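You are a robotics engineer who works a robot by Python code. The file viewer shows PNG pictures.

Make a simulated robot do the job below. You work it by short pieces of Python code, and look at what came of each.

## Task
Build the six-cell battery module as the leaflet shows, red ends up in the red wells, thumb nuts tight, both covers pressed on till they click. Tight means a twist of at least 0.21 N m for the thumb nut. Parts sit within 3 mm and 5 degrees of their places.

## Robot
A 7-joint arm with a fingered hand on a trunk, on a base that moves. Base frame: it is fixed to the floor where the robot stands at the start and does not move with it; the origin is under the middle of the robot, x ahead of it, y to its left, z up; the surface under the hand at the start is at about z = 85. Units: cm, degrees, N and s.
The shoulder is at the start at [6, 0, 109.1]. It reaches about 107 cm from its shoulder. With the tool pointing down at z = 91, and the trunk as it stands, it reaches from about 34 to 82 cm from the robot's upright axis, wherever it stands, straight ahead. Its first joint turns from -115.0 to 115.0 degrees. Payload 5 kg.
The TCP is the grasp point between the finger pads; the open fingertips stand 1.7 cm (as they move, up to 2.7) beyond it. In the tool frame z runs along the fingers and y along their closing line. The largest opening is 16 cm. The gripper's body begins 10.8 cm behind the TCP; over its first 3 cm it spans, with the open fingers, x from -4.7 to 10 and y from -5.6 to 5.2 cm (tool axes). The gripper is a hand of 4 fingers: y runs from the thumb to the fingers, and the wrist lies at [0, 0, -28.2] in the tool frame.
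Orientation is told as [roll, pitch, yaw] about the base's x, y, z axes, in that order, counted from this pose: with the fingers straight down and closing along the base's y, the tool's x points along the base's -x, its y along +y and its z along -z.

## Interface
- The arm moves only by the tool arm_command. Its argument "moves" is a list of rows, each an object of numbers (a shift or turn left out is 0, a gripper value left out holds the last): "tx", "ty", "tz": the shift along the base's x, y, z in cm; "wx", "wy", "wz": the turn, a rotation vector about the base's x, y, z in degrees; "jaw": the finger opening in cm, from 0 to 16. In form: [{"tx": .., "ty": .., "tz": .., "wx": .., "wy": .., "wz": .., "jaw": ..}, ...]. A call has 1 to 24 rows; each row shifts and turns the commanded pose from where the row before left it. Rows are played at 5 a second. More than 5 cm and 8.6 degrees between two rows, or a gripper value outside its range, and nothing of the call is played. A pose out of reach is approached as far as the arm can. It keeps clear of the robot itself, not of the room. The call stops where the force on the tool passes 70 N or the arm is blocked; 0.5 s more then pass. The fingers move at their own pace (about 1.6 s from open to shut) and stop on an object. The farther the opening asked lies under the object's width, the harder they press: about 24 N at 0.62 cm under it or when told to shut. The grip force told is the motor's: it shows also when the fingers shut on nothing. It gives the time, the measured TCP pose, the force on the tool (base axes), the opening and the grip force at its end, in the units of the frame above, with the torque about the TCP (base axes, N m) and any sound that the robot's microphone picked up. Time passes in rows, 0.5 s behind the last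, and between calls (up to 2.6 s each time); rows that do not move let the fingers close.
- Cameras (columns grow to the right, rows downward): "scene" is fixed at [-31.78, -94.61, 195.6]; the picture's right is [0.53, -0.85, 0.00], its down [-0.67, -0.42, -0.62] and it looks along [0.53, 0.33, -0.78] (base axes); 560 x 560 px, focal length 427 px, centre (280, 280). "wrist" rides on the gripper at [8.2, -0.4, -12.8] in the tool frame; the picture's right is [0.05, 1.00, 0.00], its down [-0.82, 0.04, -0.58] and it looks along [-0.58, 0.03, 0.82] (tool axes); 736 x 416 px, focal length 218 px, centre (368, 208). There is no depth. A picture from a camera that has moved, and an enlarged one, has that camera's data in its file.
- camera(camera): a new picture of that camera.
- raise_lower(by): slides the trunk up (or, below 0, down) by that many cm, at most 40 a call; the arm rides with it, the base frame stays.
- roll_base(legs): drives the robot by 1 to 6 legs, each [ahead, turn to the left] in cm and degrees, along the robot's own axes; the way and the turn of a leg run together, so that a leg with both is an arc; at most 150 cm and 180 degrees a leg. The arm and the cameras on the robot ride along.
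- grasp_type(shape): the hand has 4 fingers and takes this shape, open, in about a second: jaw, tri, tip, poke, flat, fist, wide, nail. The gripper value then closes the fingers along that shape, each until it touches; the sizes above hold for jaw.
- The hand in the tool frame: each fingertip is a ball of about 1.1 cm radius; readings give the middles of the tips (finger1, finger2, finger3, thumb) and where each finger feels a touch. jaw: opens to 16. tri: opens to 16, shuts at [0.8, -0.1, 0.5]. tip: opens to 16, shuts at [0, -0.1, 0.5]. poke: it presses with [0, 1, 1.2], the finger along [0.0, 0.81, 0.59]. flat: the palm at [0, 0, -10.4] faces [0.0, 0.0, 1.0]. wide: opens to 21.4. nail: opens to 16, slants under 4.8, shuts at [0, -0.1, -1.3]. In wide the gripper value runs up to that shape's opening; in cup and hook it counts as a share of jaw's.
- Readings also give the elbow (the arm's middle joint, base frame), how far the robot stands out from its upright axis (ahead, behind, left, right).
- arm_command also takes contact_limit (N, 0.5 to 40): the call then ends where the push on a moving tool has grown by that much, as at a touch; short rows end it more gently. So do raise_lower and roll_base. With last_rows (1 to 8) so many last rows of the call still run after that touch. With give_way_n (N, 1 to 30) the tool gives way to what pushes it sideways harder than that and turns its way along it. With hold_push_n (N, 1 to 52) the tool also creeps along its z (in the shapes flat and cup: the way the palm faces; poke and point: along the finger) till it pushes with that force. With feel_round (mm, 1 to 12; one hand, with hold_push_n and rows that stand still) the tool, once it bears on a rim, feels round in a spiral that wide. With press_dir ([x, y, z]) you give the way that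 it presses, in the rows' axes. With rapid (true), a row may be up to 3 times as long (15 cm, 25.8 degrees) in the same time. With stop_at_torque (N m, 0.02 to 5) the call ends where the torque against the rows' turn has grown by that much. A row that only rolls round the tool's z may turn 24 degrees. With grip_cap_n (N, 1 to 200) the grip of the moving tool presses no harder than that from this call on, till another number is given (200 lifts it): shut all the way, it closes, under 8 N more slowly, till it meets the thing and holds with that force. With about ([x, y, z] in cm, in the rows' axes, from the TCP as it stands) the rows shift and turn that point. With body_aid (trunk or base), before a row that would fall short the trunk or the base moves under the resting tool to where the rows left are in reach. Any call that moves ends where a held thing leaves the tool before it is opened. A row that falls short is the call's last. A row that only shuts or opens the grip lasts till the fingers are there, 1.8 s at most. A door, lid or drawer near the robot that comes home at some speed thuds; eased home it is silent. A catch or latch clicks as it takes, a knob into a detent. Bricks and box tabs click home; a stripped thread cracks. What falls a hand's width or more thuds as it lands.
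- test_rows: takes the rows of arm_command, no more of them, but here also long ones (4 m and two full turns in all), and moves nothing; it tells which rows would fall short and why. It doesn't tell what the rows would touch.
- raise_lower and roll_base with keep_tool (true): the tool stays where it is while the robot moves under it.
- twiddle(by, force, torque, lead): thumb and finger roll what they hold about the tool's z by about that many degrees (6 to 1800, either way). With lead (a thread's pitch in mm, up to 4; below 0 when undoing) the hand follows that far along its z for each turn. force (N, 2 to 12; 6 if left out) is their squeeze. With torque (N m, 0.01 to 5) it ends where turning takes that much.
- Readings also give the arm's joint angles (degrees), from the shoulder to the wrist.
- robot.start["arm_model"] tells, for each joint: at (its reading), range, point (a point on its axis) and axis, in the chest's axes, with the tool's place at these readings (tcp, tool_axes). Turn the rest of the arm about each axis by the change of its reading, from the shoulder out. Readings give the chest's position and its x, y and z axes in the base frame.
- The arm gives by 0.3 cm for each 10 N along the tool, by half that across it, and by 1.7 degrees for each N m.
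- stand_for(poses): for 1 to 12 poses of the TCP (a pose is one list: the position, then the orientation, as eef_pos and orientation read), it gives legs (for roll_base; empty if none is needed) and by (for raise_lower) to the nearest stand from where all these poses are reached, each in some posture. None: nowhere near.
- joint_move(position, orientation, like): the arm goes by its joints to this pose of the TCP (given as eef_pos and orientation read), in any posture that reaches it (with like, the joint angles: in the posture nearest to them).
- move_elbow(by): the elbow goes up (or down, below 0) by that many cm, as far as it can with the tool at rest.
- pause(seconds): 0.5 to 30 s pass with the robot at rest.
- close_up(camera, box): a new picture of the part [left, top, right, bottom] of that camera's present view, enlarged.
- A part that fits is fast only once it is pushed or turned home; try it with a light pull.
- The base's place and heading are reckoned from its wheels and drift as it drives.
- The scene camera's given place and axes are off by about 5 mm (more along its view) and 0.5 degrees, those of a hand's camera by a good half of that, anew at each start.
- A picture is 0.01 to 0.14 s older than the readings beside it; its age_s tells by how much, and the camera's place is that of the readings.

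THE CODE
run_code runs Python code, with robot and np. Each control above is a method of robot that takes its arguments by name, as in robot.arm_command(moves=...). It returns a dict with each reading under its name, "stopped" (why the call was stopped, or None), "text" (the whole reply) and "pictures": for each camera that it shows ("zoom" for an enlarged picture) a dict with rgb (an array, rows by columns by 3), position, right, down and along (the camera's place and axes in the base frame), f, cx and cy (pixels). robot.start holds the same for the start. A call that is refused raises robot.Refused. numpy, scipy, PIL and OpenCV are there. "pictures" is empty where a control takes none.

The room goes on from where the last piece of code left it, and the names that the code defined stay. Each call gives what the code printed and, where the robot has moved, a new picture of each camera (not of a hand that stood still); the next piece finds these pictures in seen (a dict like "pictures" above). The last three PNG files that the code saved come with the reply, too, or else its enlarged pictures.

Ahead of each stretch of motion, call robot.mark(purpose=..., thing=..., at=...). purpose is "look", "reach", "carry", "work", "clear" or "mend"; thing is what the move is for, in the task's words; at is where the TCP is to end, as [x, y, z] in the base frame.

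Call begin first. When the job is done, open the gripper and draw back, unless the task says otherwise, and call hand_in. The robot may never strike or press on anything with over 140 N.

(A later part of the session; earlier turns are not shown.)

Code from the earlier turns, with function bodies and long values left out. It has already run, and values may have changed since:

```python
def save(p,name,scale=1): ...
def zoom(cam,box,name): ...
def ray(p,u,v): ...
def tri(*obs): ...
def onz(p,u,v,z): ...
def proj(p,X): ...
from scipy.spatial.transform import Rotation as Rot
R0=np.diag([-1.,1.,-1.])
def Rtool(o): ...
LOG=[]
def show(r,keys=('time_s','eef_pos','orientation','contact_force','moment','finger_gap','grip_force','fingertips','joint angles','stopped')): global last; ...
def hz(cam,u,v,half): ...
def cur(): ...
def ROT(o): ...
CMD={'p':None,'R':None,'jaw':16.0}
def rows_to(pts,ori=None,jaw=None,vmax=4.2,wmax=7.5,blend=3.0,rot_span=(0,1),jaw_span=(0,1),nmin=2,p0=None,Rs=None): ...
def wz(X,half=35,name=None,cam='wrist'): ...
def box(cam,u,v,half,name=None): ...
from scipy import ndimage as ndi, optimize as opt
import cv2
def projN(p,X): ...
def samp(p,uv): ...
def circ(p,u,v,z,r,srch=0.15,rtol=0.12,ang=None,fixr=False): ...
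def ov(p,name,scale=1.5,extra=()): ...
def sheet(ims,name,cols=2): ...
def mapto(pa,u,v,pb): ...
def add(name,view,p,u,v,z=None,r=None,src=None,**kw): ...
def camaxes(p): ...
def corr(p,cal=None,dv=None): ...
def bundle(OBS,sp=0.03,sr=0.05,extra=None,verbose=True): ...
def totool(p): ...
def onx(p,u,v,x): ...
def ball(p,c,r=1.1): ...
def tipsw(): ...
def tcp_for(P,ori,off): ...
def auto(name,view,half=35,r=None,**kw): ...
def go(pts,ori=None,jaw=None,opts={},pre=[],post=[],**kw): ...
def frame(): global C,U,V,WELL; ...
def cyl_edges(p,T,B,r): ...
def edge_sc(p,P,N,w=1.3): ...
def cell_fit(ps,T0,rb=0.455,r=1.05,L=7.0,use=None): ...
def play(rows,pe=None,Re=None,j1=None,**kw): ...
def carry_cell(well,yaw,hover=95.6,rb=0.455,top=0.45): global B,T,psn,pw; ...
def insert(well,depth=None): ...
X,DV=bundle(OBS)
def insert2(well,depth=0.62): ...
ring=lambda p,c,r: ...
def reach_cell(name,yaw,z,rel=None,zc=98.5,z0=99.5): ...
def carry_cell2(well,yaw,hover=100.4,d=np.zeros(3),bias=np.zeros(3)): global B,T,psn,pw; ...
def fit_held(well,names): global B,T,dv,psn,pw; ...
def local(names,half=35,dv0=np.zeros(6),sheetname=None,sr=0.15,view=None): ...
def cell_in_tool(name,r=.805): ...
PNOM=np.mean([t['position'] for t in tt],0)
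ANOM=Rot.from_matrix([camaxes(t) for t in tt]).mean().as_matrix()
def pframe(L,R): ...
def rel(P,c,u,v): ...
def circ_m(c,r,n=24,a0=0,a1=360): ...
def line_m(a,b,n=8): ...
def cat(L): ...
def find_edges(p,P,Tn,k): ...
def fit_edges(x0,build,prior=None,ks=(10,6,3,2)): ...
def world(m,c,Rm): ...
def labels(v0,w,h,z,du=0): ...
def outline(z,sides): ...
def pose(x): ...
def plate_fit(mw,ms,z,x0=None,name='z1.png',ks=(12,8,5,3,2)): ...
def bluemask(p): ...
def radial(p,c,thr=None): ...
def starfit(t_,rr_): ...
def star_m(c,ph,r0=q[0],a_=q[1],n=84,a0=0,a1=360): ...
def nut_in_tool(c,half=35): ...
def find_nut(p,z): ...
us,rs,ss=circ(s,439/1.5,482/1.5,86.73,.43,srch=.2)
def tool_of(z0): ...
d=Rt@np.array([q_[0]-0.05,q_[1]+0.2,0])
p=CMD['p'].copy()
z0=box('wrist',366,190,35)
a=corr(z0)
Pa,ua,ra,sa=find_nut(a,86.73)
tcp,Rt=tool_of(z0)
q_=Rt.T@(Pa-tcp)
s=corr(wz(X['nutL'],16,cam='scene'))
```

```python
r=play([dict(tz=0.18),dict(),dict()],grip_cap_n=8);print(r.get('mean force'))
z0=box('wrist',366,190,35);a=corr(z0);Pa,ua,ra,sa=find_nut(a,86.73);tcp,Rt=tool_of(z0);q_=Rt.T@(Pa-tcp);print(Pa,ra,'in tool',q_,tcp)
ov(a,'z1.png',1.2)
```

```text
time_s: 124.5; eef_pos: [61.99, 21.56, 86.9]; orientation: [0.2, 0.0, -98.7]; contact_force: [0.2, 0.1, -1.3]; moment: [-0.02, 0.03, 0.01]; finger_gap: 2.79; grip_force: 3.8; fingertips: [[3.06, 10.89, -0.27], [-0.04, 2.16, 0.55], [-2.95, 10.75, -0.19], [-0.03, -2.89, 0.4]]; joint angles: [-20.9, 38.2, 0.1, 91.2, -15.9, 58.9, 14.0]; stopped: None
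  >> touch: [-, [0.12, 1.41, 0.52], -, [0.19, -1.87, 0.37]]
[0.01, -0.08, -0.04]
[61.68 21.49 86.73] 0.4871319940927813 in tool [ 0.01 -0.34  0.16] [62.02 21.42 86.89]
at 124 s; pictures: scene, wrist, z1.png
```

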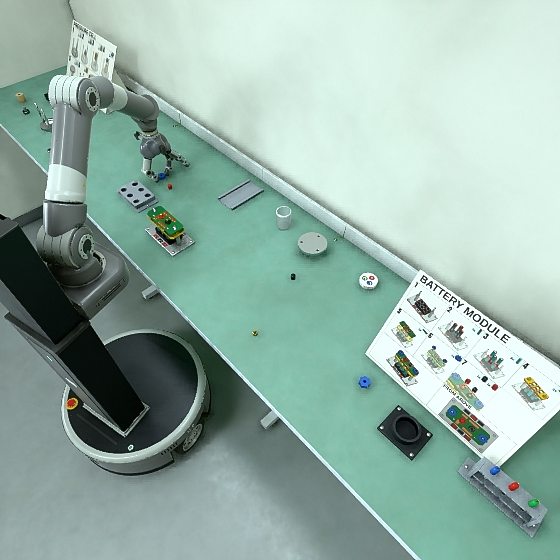

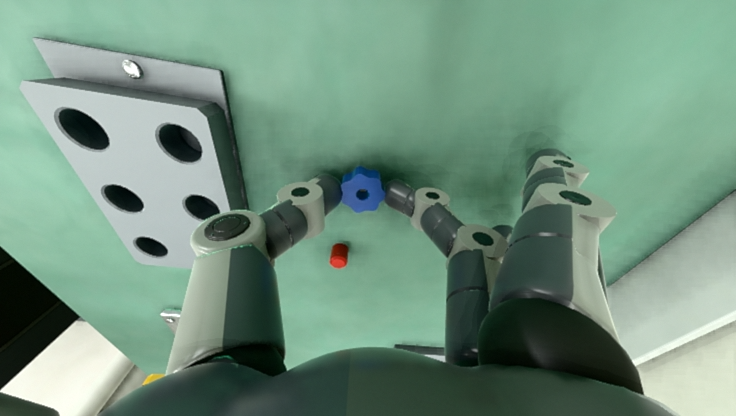

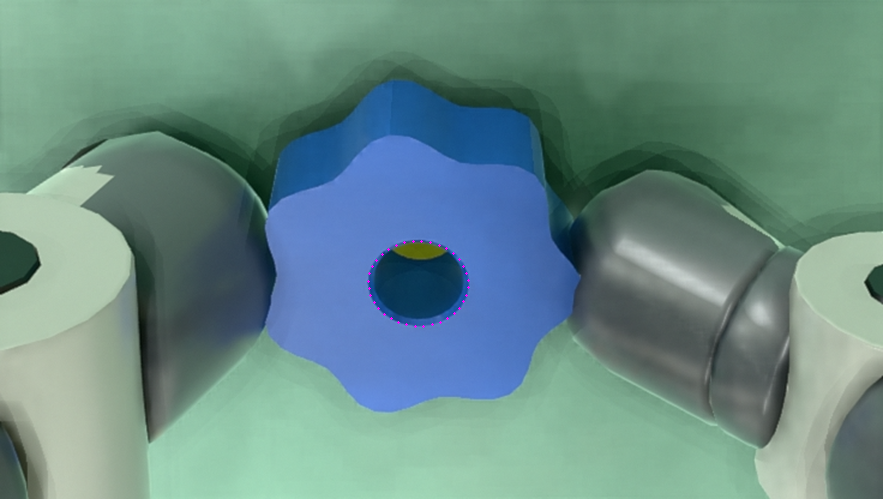

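```python
pl=X['postL'];yawN=-104.5
tg=tcp_for([pl[0],pl[1],100.0],yawN,[0.05,-0.3,0]);p=CMD['p'].copy()
robot.mark(purpose='carry',thing='thumb nut',at=[float(tg[0]),float(tg[1]),96.3])
rows,pe,Re,j1=rows_to([[p[0],p[1],101.5],[tg[0],tg[1],101.5],tg],ori=yawN,blend=[11,1.5],vmax=3.2)
r=play([dict(tz=.3)]+[dict(q,tz=q['tz']-.3/len(rows)) for q in rows]);print(np.array(r['eef_pos'])-pe)
a=corr(box('wrist',366,170,50));ov(a,'z1.png',1.5)
s=corr(wz([pl[0],pl[1],97],20,cam='scene'));ov(s,'z2.png',1.2)
```

```text
time_s: 128.2; eef_pos: [40.02, 2.89, 100.18]; orientation: [0.0, 0.1, -104.7]; contact_force: [-0.8, 0.1, -0.5]; moment: [0.0, 0.01, 0.01]; finger_gap: 2.81; grip_force: 3.3; fingertips: [[3.04, 10.63, -0.23], [-0.04, 2.16, 0.55], [-3.0, 10.63, -0.09], [-0.03, -2.89, 0.4]]; joint angles: [-12.1, -6.0, -7.0, 131.6, -18.1, 63.8, 3.0]; stopped: None
  >> touch: [-, [0.14, 1.44, 0.62], -, [0.23, -1.77, 0.4]]
[-0.13 -0.06  0.18]
at 128 s; pictures: scene, wrist, z1.png, z2.png
```

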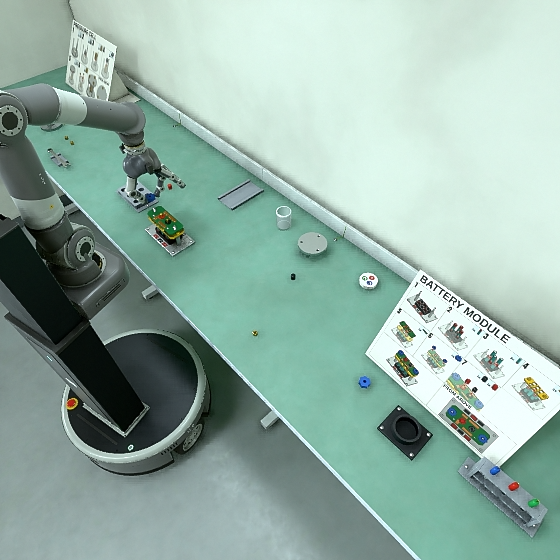

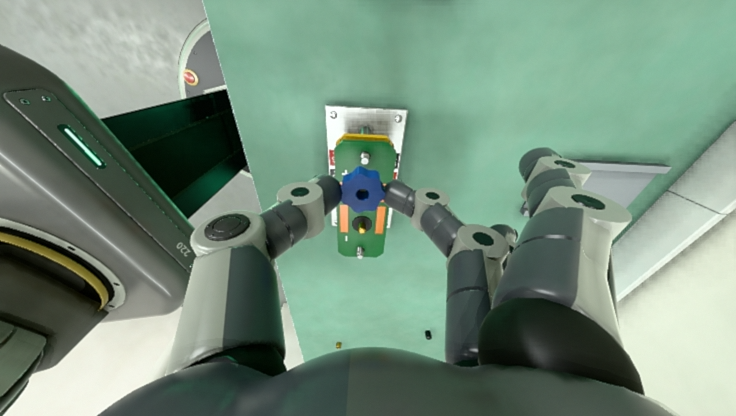

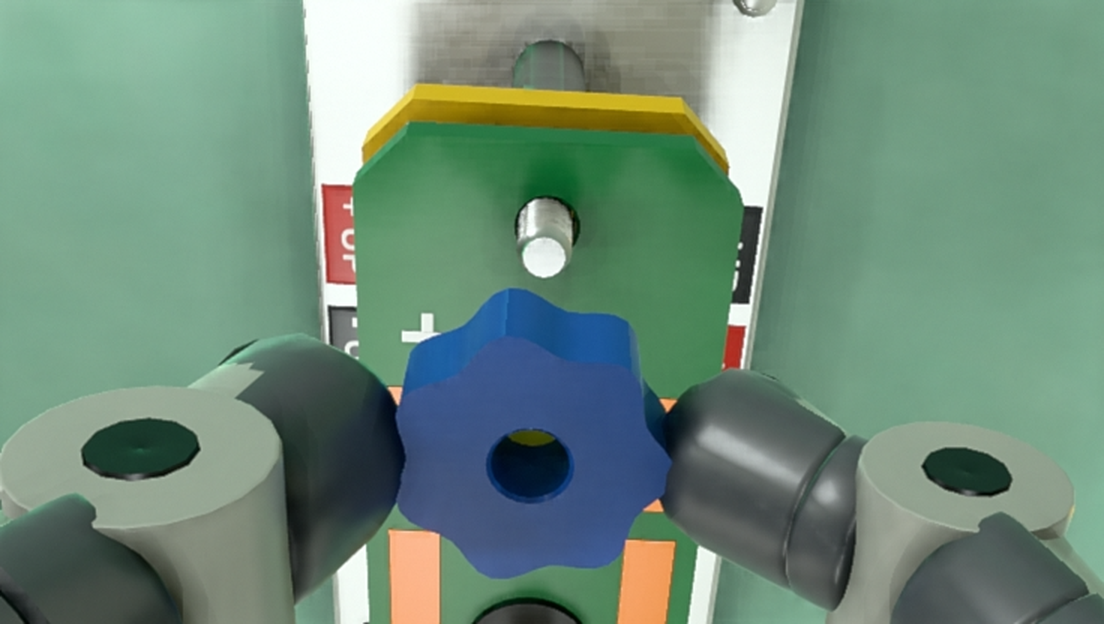

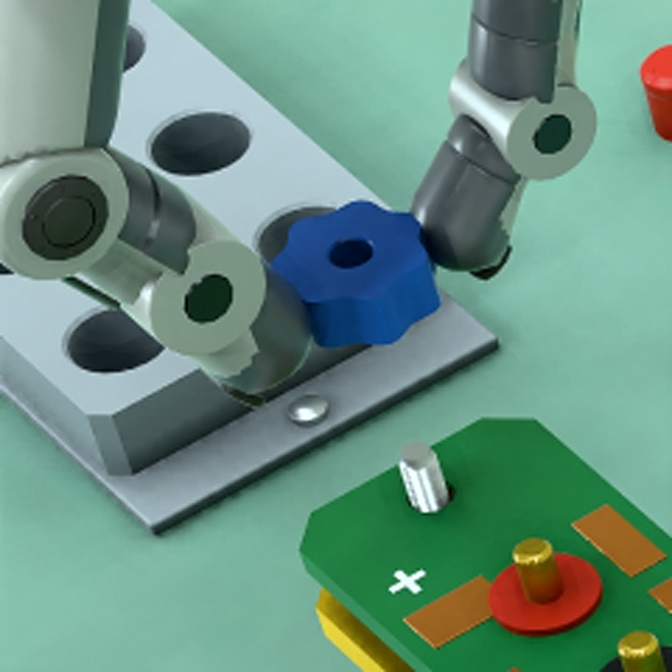

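```python
def star2(z,ph,r0,a1,a2,angs):
    t=np.radians(angs);u=7*(t-np.radians(ph));r=r0+a1*np.cos(u)+a2*np.cos(2*u);dr=-7*a1*np.sin(u)-14*a2*np.sin(2*u)
    e=np.stack([np.cos(t),np.sin(t),0*t],-1);f=np.stack([-np.sin(t),np.cos(t),0*t],-1);Tn=dr[:,None]*e+r[:,None]*f
    return r[:,None]*e+[0,0,z],Tn/np.linalg.norm(Tn,axis=1,keepdims=True)
STAR=[1.485,.11,.015,1.2]
def nut_fit(dv,zt,free=False,scene=True,name='z1.png'):
    z0=box('wrist',364,188,35);a=corr(z0,dv=dv);P,uv,rr,sc=find_nut(a,zt);t_,rr_=radial(a,P);q=starfit(t_,rr_)
    s=corr(wz(P,16,cam='scene'));samp(a,np.zeros((1,2)));samp(s,np.zeros((1,2)))
    def az(p): d=np.array(p['position'])-P;return np.degrees(np.arctan2(d[1],d[0]))
    def build(x):
        sh=x[6:10] if free else STAR;Rm=Rot.from_rotvec([x[3],x[4],0],degrees=True).as_matrix();L=[]
        for p in ([a,s] if scene else [a]):
            m=cat([star2(0,x[5],*sh[:3],np.arange(0,360,4.)),star2(-sh[3],x[5],*sh[:3],az(p)+np.arange(-48,49,3.)),circ_m((0,0,0),.475,24)])
            L.append((p,*world(m,x[:3],Rm)))
        return L
    x=fit_edges(np.r_[P,0,0,q[2],STAR if free else []],build,ks=(10,6,4,3,2))
    ax=Rot.from_rotvec([x[3],x[4],0],degrees=True).apply([0,0,1]);Bn=x[:3]-ax*1.6
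    print('nut top',x[:3],'tilt',x[3:5],'phase',x[5],'bottom',Bn,x[6:])
    sheet([ov(p,None,1.3,[projN(p,Pp)[i:i+30] for i in range(0,len(Pp),30)]) for p,Pp,_ in build(x)],name);return x,Bn
dv=local(['postL','postR'],sheetname='z2.png',sr=.03)
xn,Bn=nut_fit(dv,last['eef_pos'][2]-.2,free=True);print('bottom minus post',Bn-X['postL'])
```

```text
hand shift [ 0.05  0.02  0.11 -0.   -0.   -0.  ] {'postL': 0.2, 'postR': 0.3}
edges 279 median |r| 0.47 inliers 1.0
nut top [ 39.77   3.   100.13] tilt [-0.26 -0.09] phase 35.86329059868093 bottom [39.77  2.99 98.53] [1.48 0.11 0.   1.2 ]
bottom minus post [-0.11 -0.09  3.91]
at 128 s; pictures: z2.png, z1.png
```

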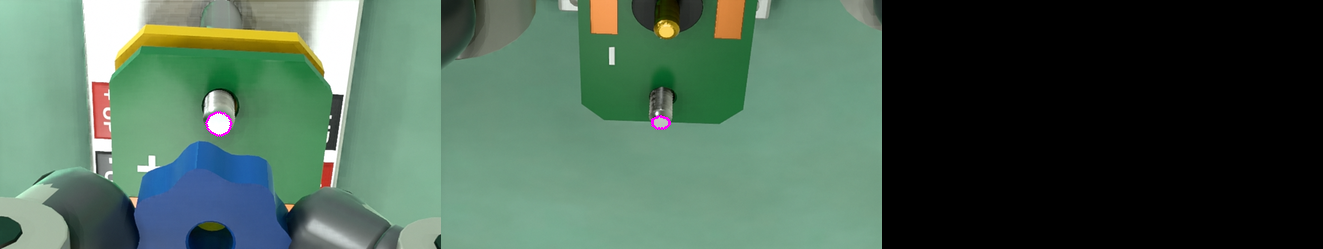

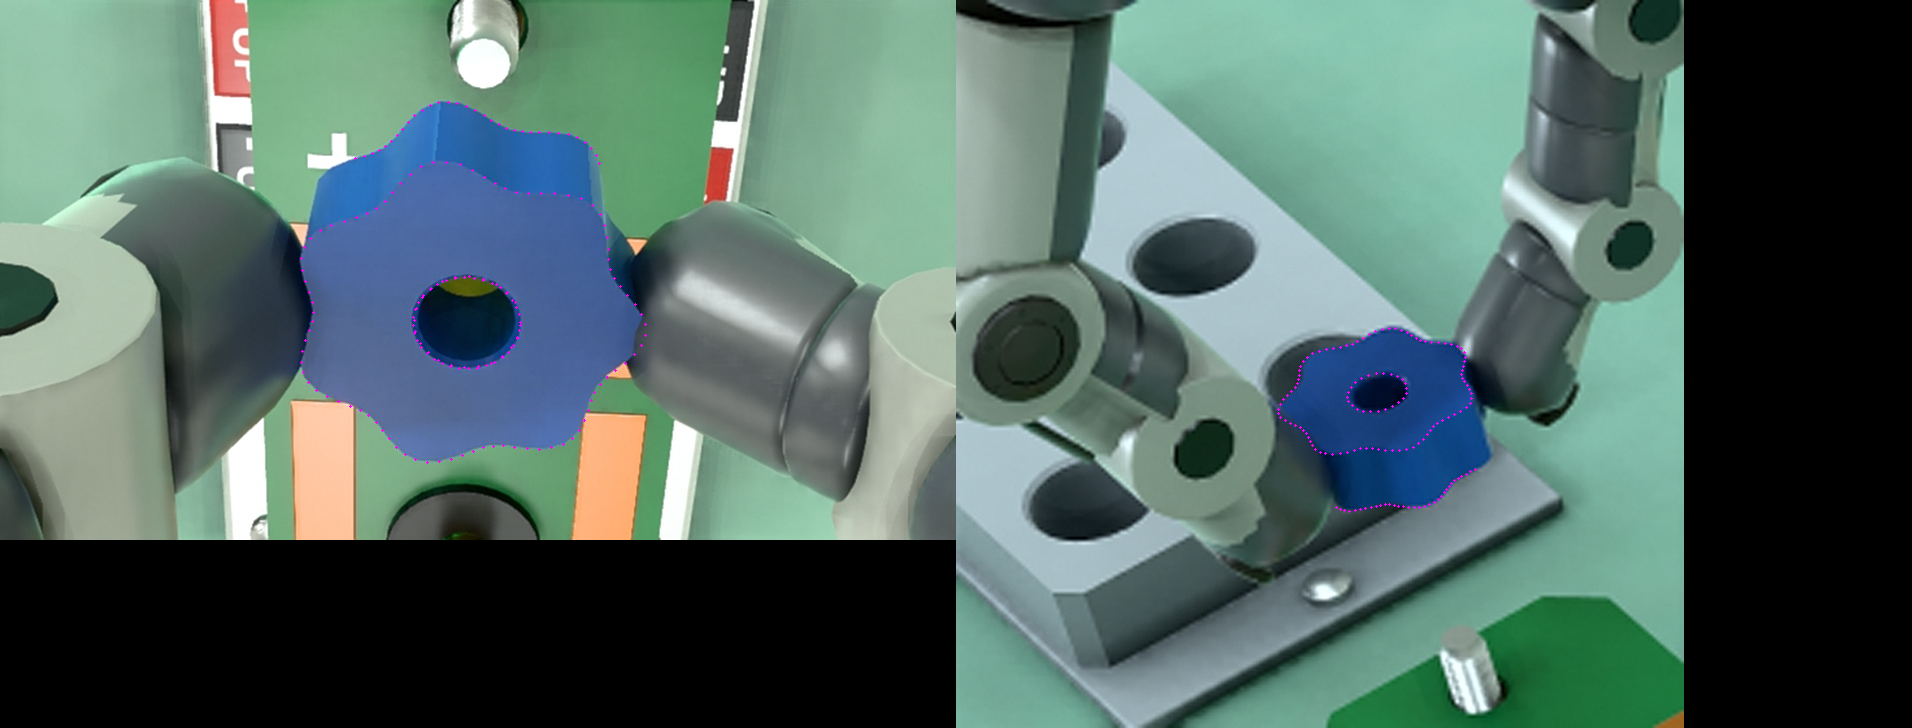

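```python
STAR=[1.48,.11,0,1.2]
p=CMD['p'].copy();d=np.array([0.07,0.07,0]);zt=last['eef_pos'][2]
rows=rows_to([p+d+[0,0,-.8],p+d+[0,0,-3.5]],vmax=0.5,blend=.4)[0]
rows=rows[:-2]+[dict(tz=-.2)]*8
r=play(rows,contact_limit=2.5)
print('nut top about',xn[2]+r['eef_pos'][2]-zt)
dv=local(['postR'],dv0=dv,sr=.02)
xn2,Bn2=nut_fit(dv,last['eef_pos'][2]-.1);print('bottom minus post',Bn2-X['postL'])
```

```text
time_s: 132.1; eef_pos: [40.1, 2.95, 95.68]; orientation: [0.0, 0.0, -104.7]; contact_force: [0.9, -0.4, 0.4]; moment: [-0.05, -0.03, 0.03]; finger_gap: 2.8; grip_force: 4.7; fingertips: [[2.99, 10.26, 0.12], [-0.04, 2.16, 0.55], [-3.01, 10.24, 0.0], [-0.03, -2.89, 0.4]]; joint angles: [-12.0, -1.5, -7.0, 134.7, -14.7, 54.6, 5.4]; stopped: stopped in row 16: the force on the tool changed by as much as was asked; the commanded pose now lies on the row's line, as far along as the tool got
  >> touch: [-, [0.03, 1.41, 0.59], -, [0.23, -1.79, 0.35]]
  >> stopped in row 16: the force on the tool changed by as much as was asked; the commanded pose now lies on the row's line, as far along as the tool got
nut top about 95.63065748476052
hand shift [ 0.01 -0.02  0.03 -0.    0.    0.  ] {'postR': 0.0}
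edges 288 median |r| 0.42 inliers 0.99
nut top [39.88  3.1  95.65] tilt [-0.01  0.03] phase 35.8648037015572 bottom [39.88  3.1  94.05] []
bottom minus post [ 0.01  0.03 -0.58]
at 132 s; pictures: scene, wrist, z1.png
```

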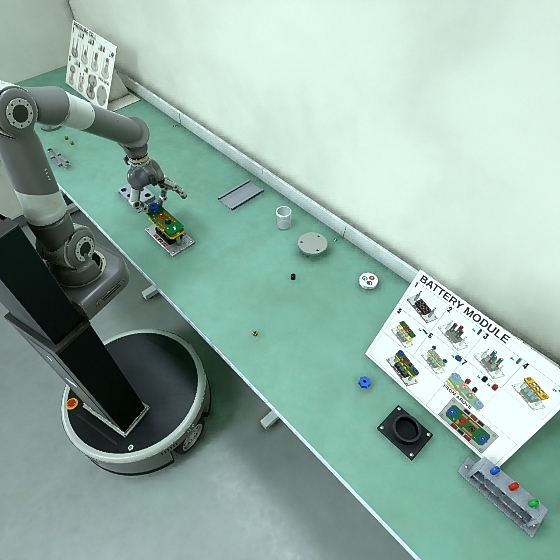

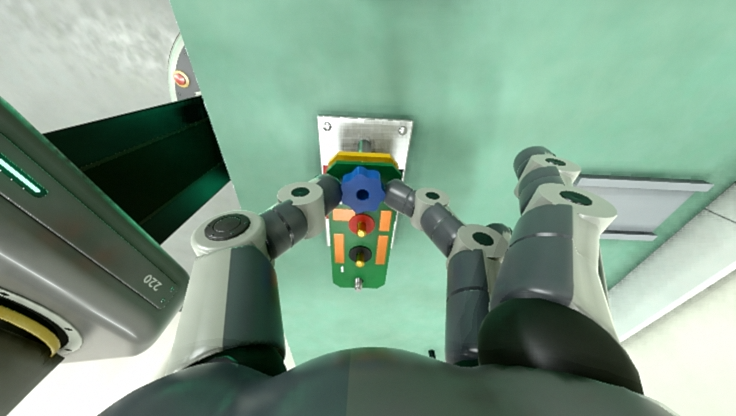

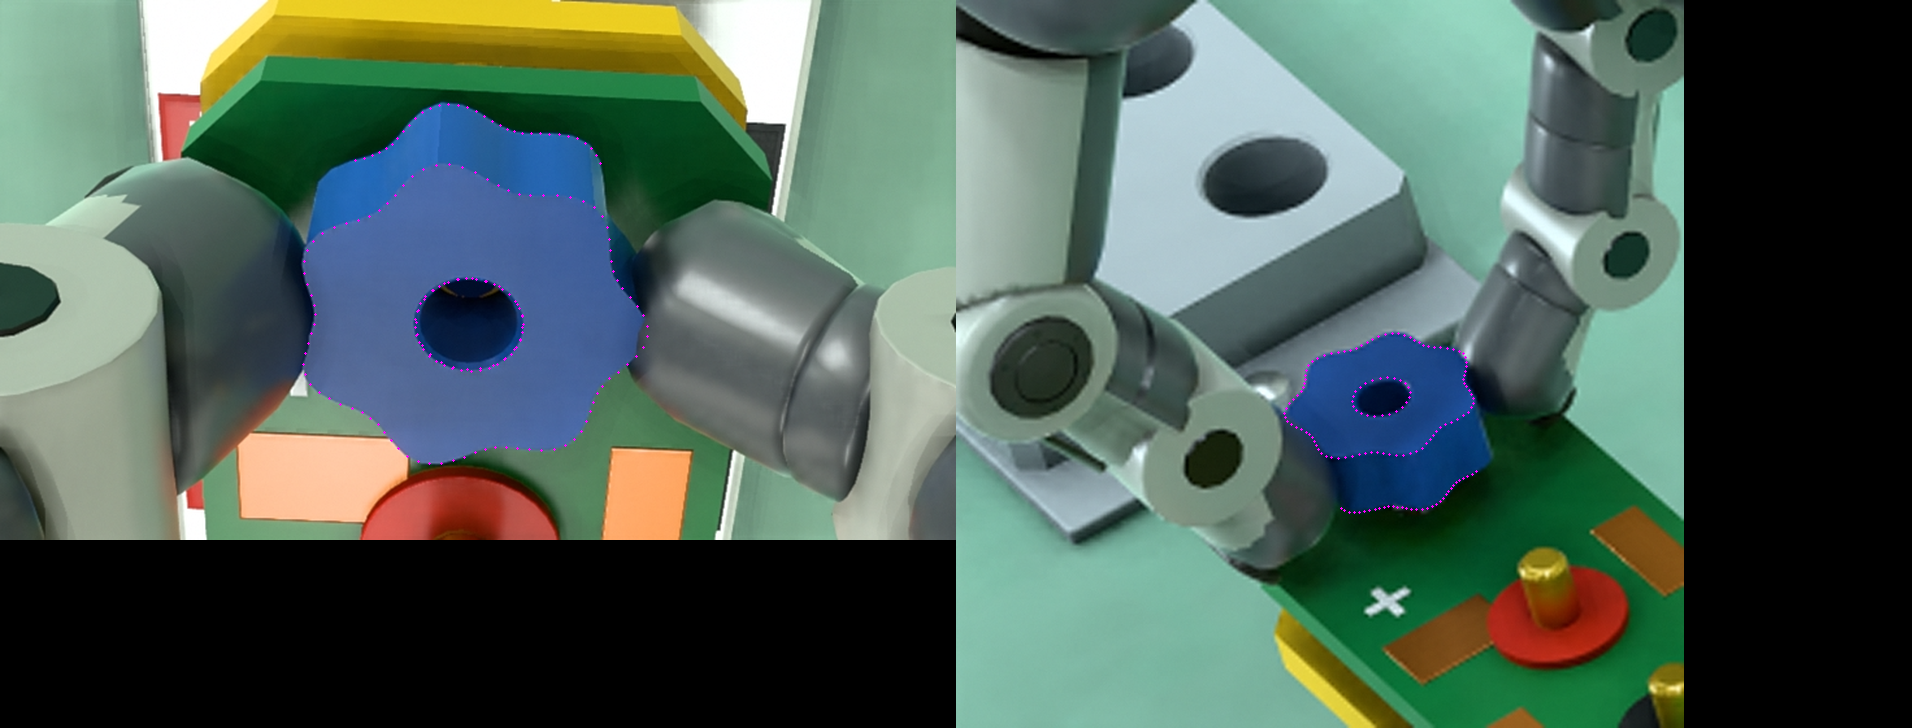

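```python
robot.mark(purpose='work',thing='thumb nut',at=[float(v) for v in last['eef_pos']])
r=robot.twiddle(by=360,force=6,torque=0.25,lead=1.25);show(r);print(r['text'])
dv=local(['postR'],dv0=dv,sr=.02)
xn3,Bn3=nut_fit(dv,95.55);print('bottom minus post',Bn3-X['postL'])
```

```text
time_s: 160.2; eef_pos: [39.86, 3.11, 95.48]; orientation: [-0.2, -0.3, -105.0]; contact_force: [-1.2, 0.1, 0.0]; moment: [0.01, 0.0, -0.02]; finger_gap: 3.76; grip_force: 0.1; fingertips: [[3.03, 12.41, -1.34], [-0.01, 3.0, 0.69], [-3.07, 12.32, -1.3], [-0.07, -3.16, 0.49]]; joint angles: [-7.7, -1.5, -2.3, 134.9, -14.8, 54.6, 6.2]; stopped: None
time_s: 160.2
eef_pos: [39.86, 3.11, 95.48]
orientation: [-0.2, -0.3, -105.0]
contact_force: [-1.2, 0.1, 0.0]
mean force: [0.15, -0.14, -0.65]
moment: [0.01, 0.0, -0.02]
finger_gap: 3.76
grip_force: 0.1
shape: tip
fingertips: [[3.03, 12.41, -1.34], [-0.01, 3.0, 0.69], [-3.07, 12.32, -1.3], [-0.07, -3.16, 0.49]]
joint angles: [-7.7, -1.5, -2.3, 134.9, -14.8, 54.6, 6.2]
elbow: [8.86, 0.08, 147.97]
trunk travel left (down, up): [-70.0, 29.0]
robot x, y, heading: [-0.05, 0.0, 0.0]
stands out: [54.4, 30.2, 34.5, 34.5]
chest position: [0.0, 0.01, 109.08]
chest axes: [[1.0, 0.0, 0.0], [0.0, 1.0, -0.0001], [0.0, 0.0001, 1.0]]
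fingers rolled: 360.0
strokes: 4
hand shift [-0.08 -0.09  0.18 -0.    0.   -0.  ] {'postR': 0.1}
edges 235 median |r| 0.67 inliers 0.89
nut top [39.76  3.01 95.65] tilt [-0.72  0.24] phase 42.21460248823724 bottom [39.75  2.99 94.05] []
bottom minus post [-0.12 -0.09 -0.58]
at 160 s; pictures: scene, wrist, z1.png
```

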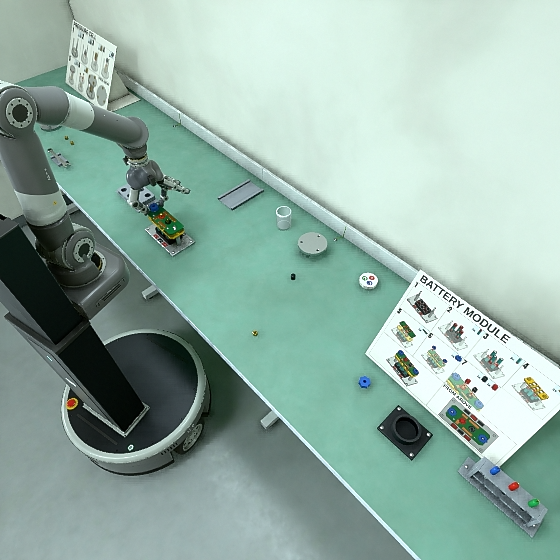

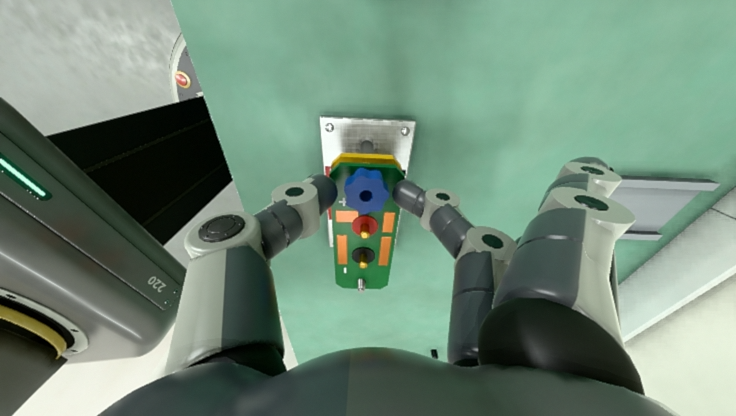

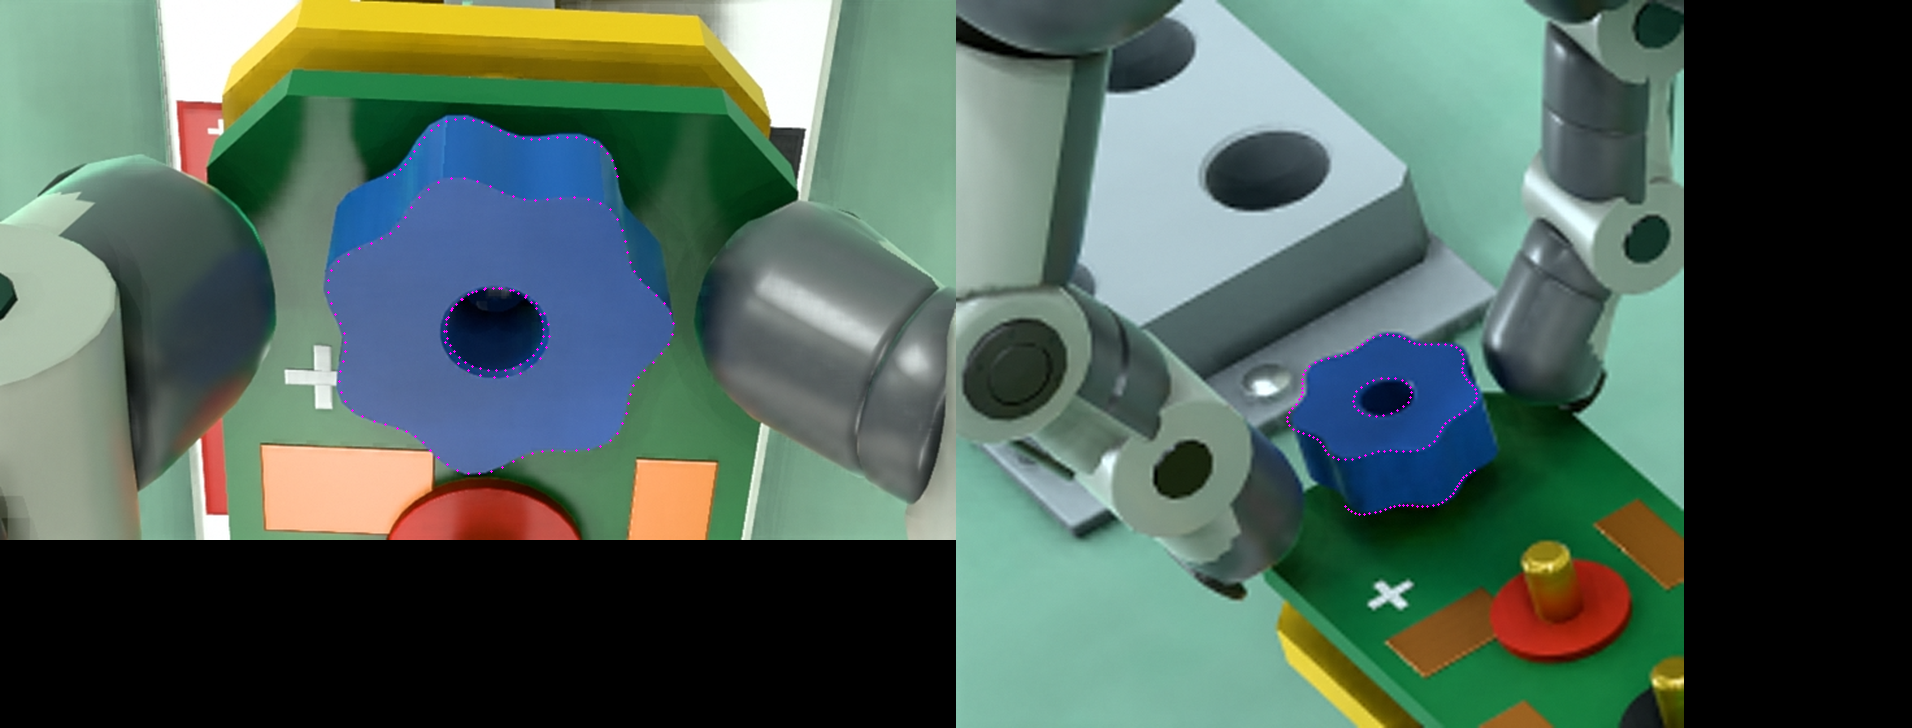

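```python
def nut_h(post,z0,name='z1.png'):
    P=np.array([*X[post][:2],z0]);s=corr(wz(P,16,cam='scene'));samp(s,np.zeros((1,2)))
    d=np.array(s['position'])-P;az=np.degrees(np.arctan2(d[1],d[0]));best=None
    def build(x): return [(s,*world(cat([star2(0,x[1],*STAR[:3],np.arange(0,360,4.)),star2(-1.2,x[1],*STAR[:3],az+np.arange(-30,60,3.)),circ_m((0,0,0),.43,24)]),np.array([P[0],P[1],x[0]]),np.eye(3)))]
    def sc(x):
        _,Pp,Tn=build(x)[0];return edge_sc(s,Pp,np.cross(Tn,[0,0,1])).mean()
    c=max(((sc([z,ph]),z,ph) for z in z0+np.arange(-.7,.31,.05) for ph in np.arange(0,51.4,4)))
    x=fit_edges(c[1:],build,ks=(4,3,2));print('nut top z',round(x[0],3),'phase',round(x[1]%(360/7),1))
    Pp=projN(s,build(x)[0][1]);ov(s,name,1.5,[Pp[i:i+30] for i in range(0,len(Pp),30)]);return x
nh=nut_h('postL',95.6)
```

```text
edges 142 median |r| 0.31 inliers 1.0
nut top z 95.544 phase 42.3
at 160 s; pictures: z1.png
```

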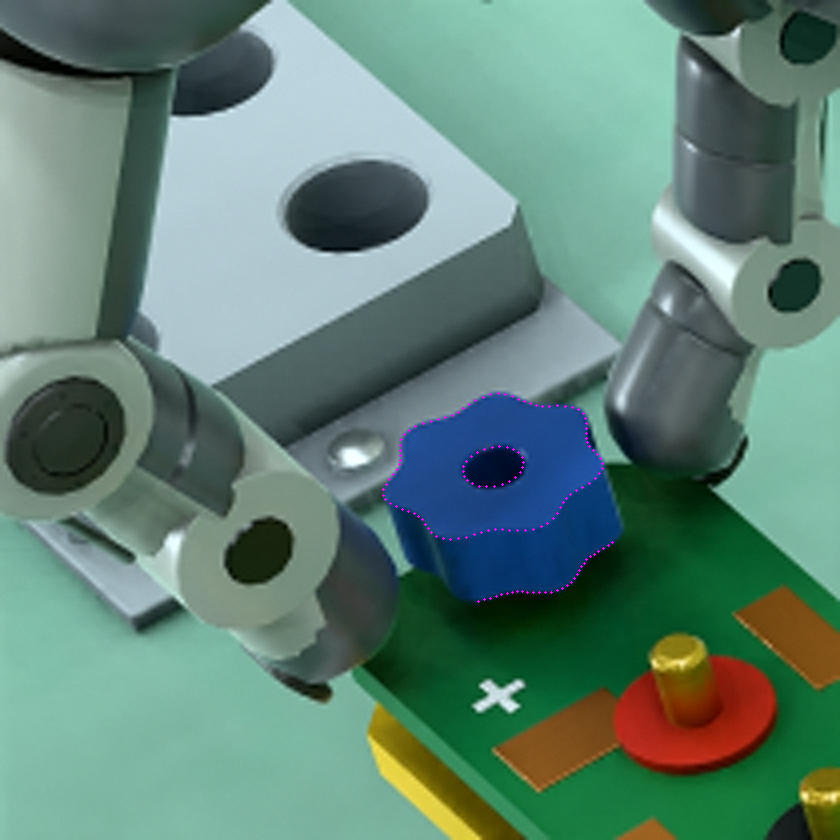

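```python
def hole_in_tool(z,name=None):
    z0=box('wrist',366,190,35);a=corr(z0);Pa,ua,ra,sa=find_nut(a,z);tcp,Rt=tool_of(z0)
    if name: ov(a,name,1.2)
    return Rt.T@(Pa-tcp),Rt,ra
q_,Rt,ra=hole_in_tool(95.544-.1);print('nut in tool',q_,ra)
CMD['p']=np.array(last['eef_pos'],float);CMD['R']=ROT(last['orientation']);CMD['jaw']=3.76
def roll(deg,step=24):
    """turn about the tool's own z; positive is clockwise from above"""
    n=int(np.ceil(abs(deg)/step-1e-6));ax=(CMD['R'].as_matrix()@R0)[:,2]*deg/n
    return [dict(wx=float(ax[0]),wy=float(ax[1]),wz=float(ax[2])) for _ in range(n)]
def yaw_now(): return CMD['R'].as_euler('xyz',degrees=True)[2]
def stroke(dz=0,start=-46,span=118,step=23.8,cap=8,torque=0.13,shift=np.zeros(3),rel=4.0):
    back=(yaw_now()-start+180)%360-180
    rows=[dict(jaw=rel)] if CMD['jaw']<3 else []
    if abs(back)>1: rows+=roll(back,23.8)
    rows+=[dict(tx=float(shift[0]),ty=float(shift[1]),tz=float(dz)),dict(jaw=0)]+roll(span,step)
    return play(rows,grip_cap_n=cap,stop_at_torque=torque)
sh=Rt@np.array([q_[0],q_[1]+0.08,0]);print(sh)
r=stroke(shift=sh)
nh=nut_h('postL',95.5)
```

```text
nut in tool [-0.07 -0.1   0.13] 0.48621150454676826
[-0.04 -0.06  0.  ]
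time_s: 164.0; eef_pos: [39.89, 3.09, 95.46]; orientation: [0.1, -0.2, -164.3]; contact_force: [3.3, 1.1, -1.0]; moment: [0.05, 0.0, 0.01]; finger_gap: 2.57; grip_force: 8.0; fingertips: [[3.03, 9.77, 0.3], [-0.04, 2.28, 0.53], [-3.02, 10.62, 0.07], [0.05, -2.59, 0.43]]; joint angles: [-5.8, -1.6, -0.4, 135.1, -14.7, 54.4, 65.5]; stopped: None
  >> touch: [-, [0.03, 1.47, 0.53], -, [0.13, -1.57, 0.45]]
edges 133 median |r| 0.35 inliers 0.99
nut top z 95.5 phase 28.5
at 164 s; pictures: scene, wrist, z1.png
```

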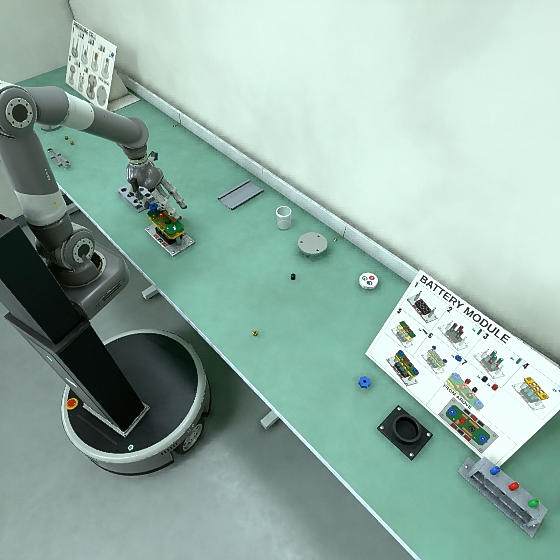

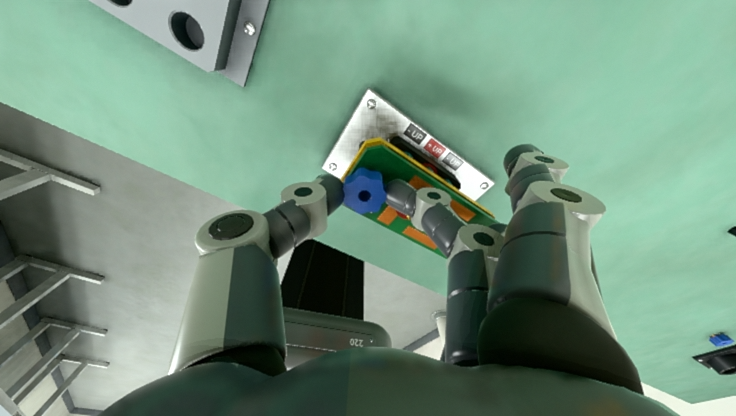

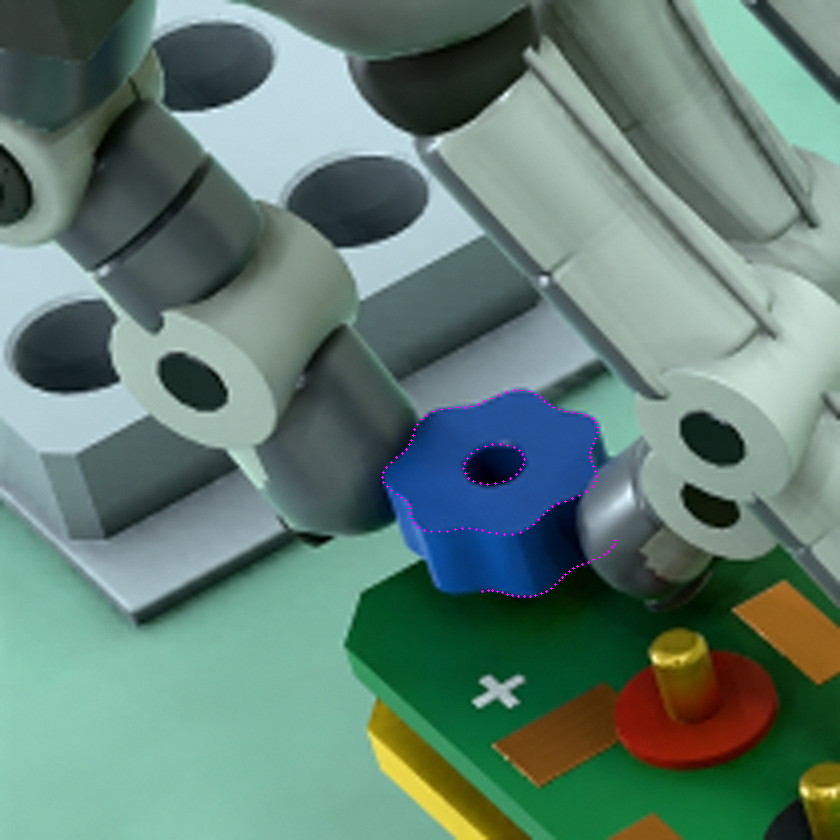

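```python
def brief(r): print(r['time_s'],r['eef_pos'],r['orientation'][2],'F',r['contact_force'],'M',r['moment'],'gap',r['finger_gap'],'grip',r['grip_force'],r.get('touch'),r['stopped'])
_show=show
def quiet(r):
    global last
    last=r;LOG.append({k:v for k,v in r.items() if k!='pictures'});brief(r)
    extra=[l for l in r['text'].split('\n') if any(w in l.lower() for w in('sound','click','crack','thud','heard'))]
    if extra: print('  >>',extra)
show=quiet
def run_down(post,nh,zmin,first_shift=np.zeros(3),n=12,near=95.13):
    for i in range(n):
        dz=max(-0.04,zmin-CMD['p'][2]);dz=min(dz,0)
        r=stroke(dz=dz,shift=first_shift if i==0 else np.zeros(3))
        prev=nh;nh=nut_h(post,nh[0]+.2)
        if r['stopped'] or nh[0]<near or prev[0]-nh[0]<0.015: break
    return nh
nh=run_down('postL',nh,95.30,first_shift=np.array([.03,0,0]))
```

```text
169.3 [40.0, 3.11, 95.41] -164.2 F [-1.1, 1.9, -0.2] M [0.03, -0.01, 0.02] gap 2.48 grip 8.4 [None, [0.09, 1.54, 0.53], None, [0.01, -1.61, 0.37]] None
edges 126 median |r| 0.36 inliers 0.99
nut top z 95.461 phase 14.2
174.5 [39.94, 3.02, 95.42] -164.3 F [-2.3, 2.4, -0.1] M [0.01, 0.01, 0.03] gap 2.67 grip 7.8 [None, [0.06, 1.53, 0.59], None, [0.2, -1.61, 0.36]] None
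edges 137 median |r| 0.33 inliers 0.99
nut top z 95.423 phase 50.8
179.6 [39.98, 3.17, 95.39] -164.5 F [-0.9, 2.4, -0.2] M [0.0, -0.02, 0.03] gap 2.58 grip 7.8 [None, [0.1, 1.49, 0.68], None, [-0.07, -1.43, 0.44]] None
edges 138 median |r| 0.31 inliers 0.99
nut top z 95.382 phase 37.2
184.8 [39.94, 3.15, 95.34] -164.4 F [-0.2, 4.1, -0.6] M [0.02, 0.04, 0.05] gap 2.63 grip 8.1 [None, [-0.12, 1.5, 0.56], None, [0.09, -1.55, 0.35]] None
edges 125 median |r| 0.34 inliers 0.96
nut top z 95.34 phase 21.7
189.6 [39.95, 3.13, 95.35] -164.5 F [1.6, 2.4, -0.1] M [-0.02, -0.04, 0.04] gap 2.59 grip 7.6 [None, [-0.03, 1.55, 0.6], None, [-0.06, -1.66, 0.42]] None
edges 128 median |r| 0.31 inliers 1.0
nut top z 95.302 phase 12.7
194.7 [39.95, 3.17, 95.35] -164.2 F [0.3, 1.2, 0.2] M [0.03, -0.03, 0.0] gap 2.62 grip 8.1 [None, [-0.13, 1.63, 0.69], None, [0.06, -1.47, 0.4]] None
edges 138 median |r| 0.32 inliers 1.0
nut top z 95.263 phase 49.2
199.9 [40.02, 3.13, 95.3] -164.8 F [-0.3, 2.4, -1.1] M [0.03, -0.01, 0.06] gap 2.63 grip 7.7 [None, [0.1, 1.6, 0.55], None, [-0.15, -1.51, 0.4]] None
edges 133 median |r| 0.33 inliers 1.0
nut top z 95.219 phase 35.5
205.0 [39.9, 3.12, 95.37] -164.4 F [-1.2, 3.2, -0.9] M [0.02, 0.05, 0.04] gap 2.58 grip 8.4 [None, [-0.12, 1.42, 0.64], None, [0.08, -1.46, 0.42]] None
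edges 118 median |r| 0.34 inliers 0.97
nut top z 95.176 phase 20.3
210.4 [39.94, 3.29, 95.33] -163.9 F [-0.2, 0.2, 0.3] M [0.01, 0.01, 0.21] gap 2.74 grip 8.3 [None, [-0.09, 1.6, 0.68], None, [0.05, -1.51, 0.4]] stopped in row 13: the torque grew by the amount asked; the commanded pose is now the measured one
edges 127 median |r| 0.36 inliers 0.98
nut top z 95.146 phase 23.7
at 210 s; pictures: scene, wrist, z1.png
```

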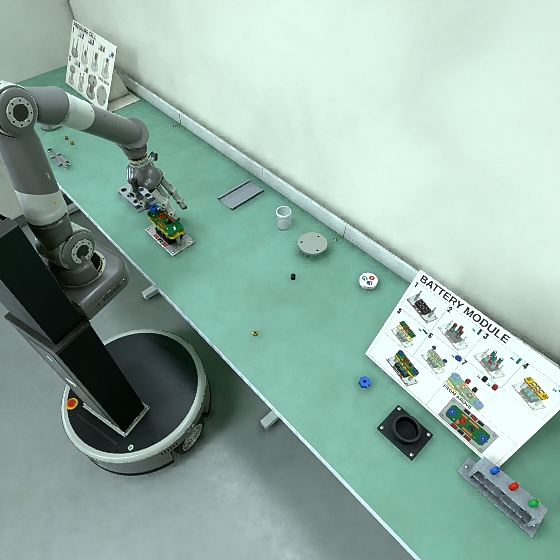

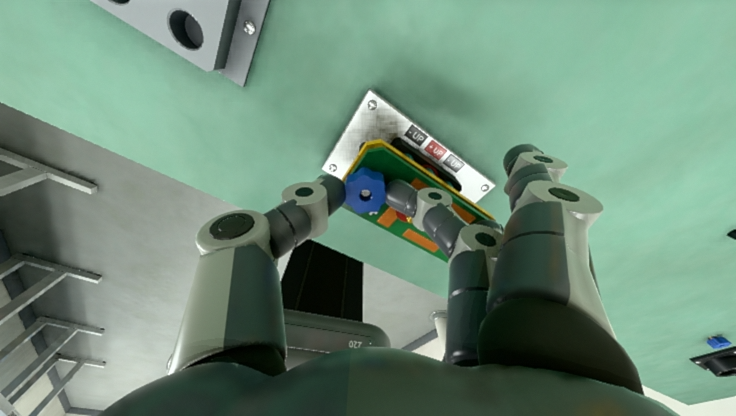

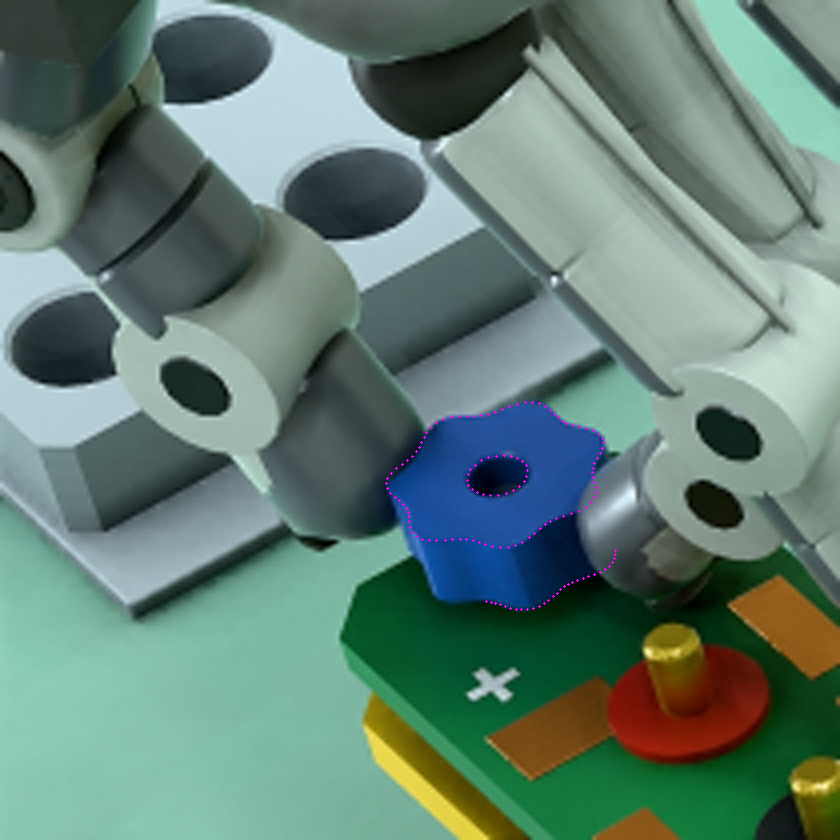

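```python
CMD['p']=np.array(last['eef_pos'],float);CMD['R']=ROT(last['orientation'])
def regrip(post_xy,z,yaw=-104,cap=16):
    back=(yaw_now()-yaw+180)%360-180;d=np.array([post_xy[0],post_xy[1],z])-CMD['p']
    return play([dict(jaw=4.0)]+roll(back,23.8)+[dict(tx=float(d[0]),ty=float(d[1]),tz=float(d[2])),dict(jaw=0),dict(),dict()],grip_cap_n=cap)
r=regrip([39.93,3.12],95.28);print(r.get('mean force'))
m0=r['moment'][2]
r=play(roll(36,1.5),stop_at_torque=0.27)
Ms=[r['moment'][2]]
nh=nut_h('postL',95.3)
```

```text
214.3 [40.11, 2.97, 95.26] -104.4 F [-2.8, 1.2, 0.8] M [0.04, 0.01, -0.01] gap 2.56 grip 16.1 [None, [0.0, 1.54, 0.64], None, [-0.02, -1.69, 0.57]] None
[-1.46, 1.84, 0.21]
217.2 [40.08, 2.96, 95.27] -111.8 F [0.1, -0.8, 1.2] M [0.06, 0.04, 0.26] gap 2.53 grip 15.4 [None, [-0.02, 1.5, 0.63], None, [0.08, -1.79, 0.59]] stopped in row 6: the torque grew by the amount asked; the commanded pose is now the measured one
edges 132 median |r| 0.32 inliers 1.0
nut top z 95.151 phase 22.3
at 217 s; pictures: scene, wrist, z1.png
```

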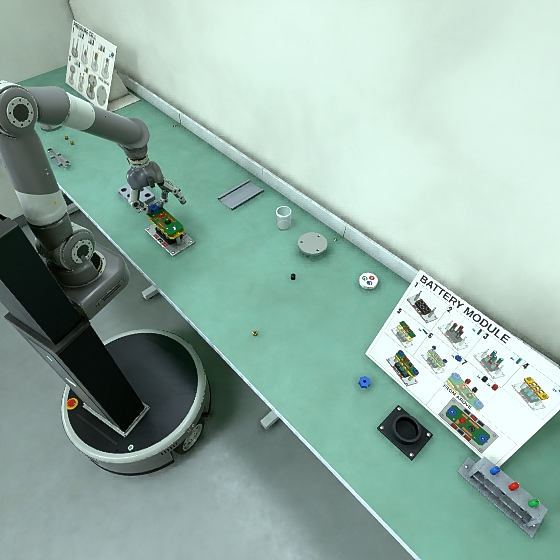

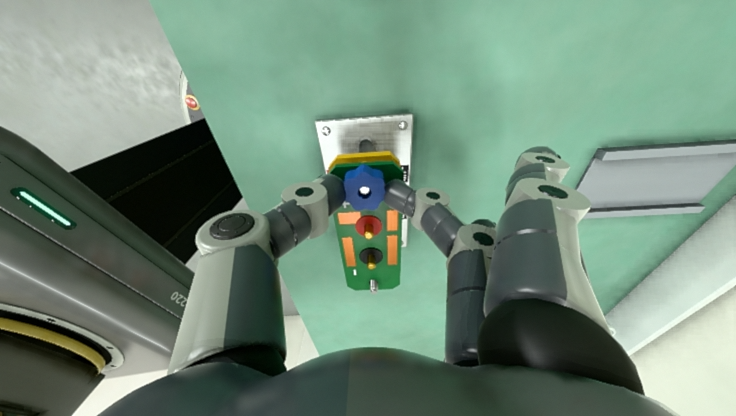

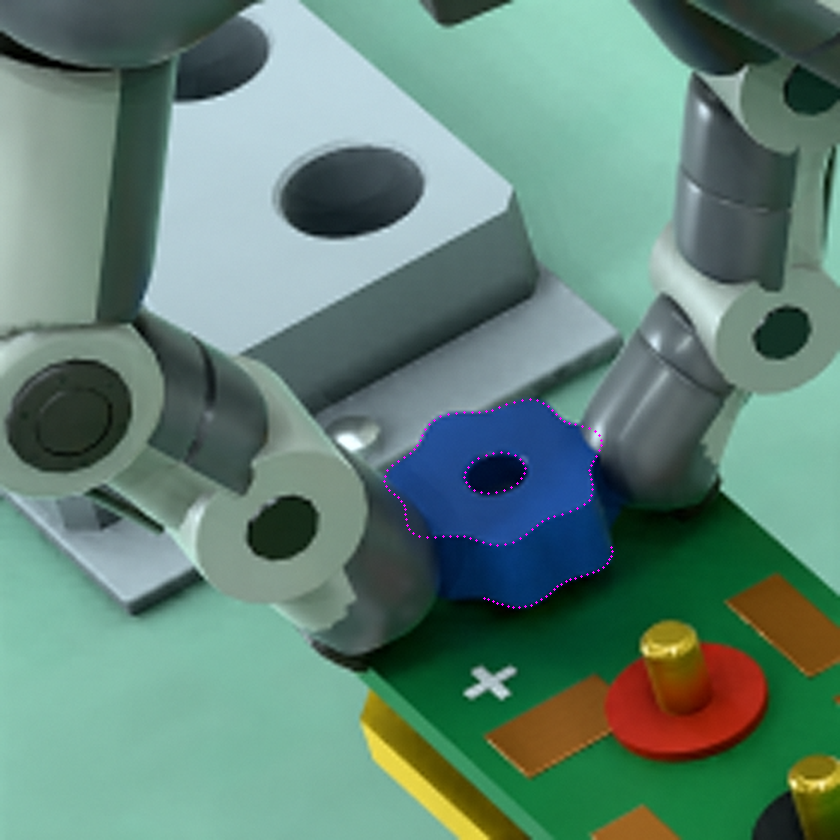

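```python
CMD['p']=np.array(last['eef_pos'],float);CMD['R']=ROT(last['orientation'])
r=play([dict(tz=0.05)]+roll(10,1.0),stop_at_torque=0.11)
Ms=[r['moment'][2]]
r=robot.pause(seconds=0.5);show(r);print(r.get('mean force'))
nh=nut_h('postL',95.3)
```

```text
220.0 [39.84, 2.88, 95.26] -121.7 F [-3.4, -3.2, 0.0] M [0.0, 0.05, 0.32] gap 2.48 grip 15.7 [None, [0.1, 1.32, 0.67], None, [0.2, -1.71, 0.66]] None
220.5 [39.84, 2.88, 95.25] -121.7 F [-3.2, -3.2, 1.8] M [0.05, 0.02, 0.3] gap 2.48 grip 15.9 [None, [0.02, 1.39, 0.59], None, [0.19, -1.74, 0.61]] None
[-3.03, -3.06, 1.33]
edges 135 median |r| 0.32 inliers 0.99
nut top z 95.151 phase 21.8
at 220 s; pictures: scene, wrist, z1.png
```

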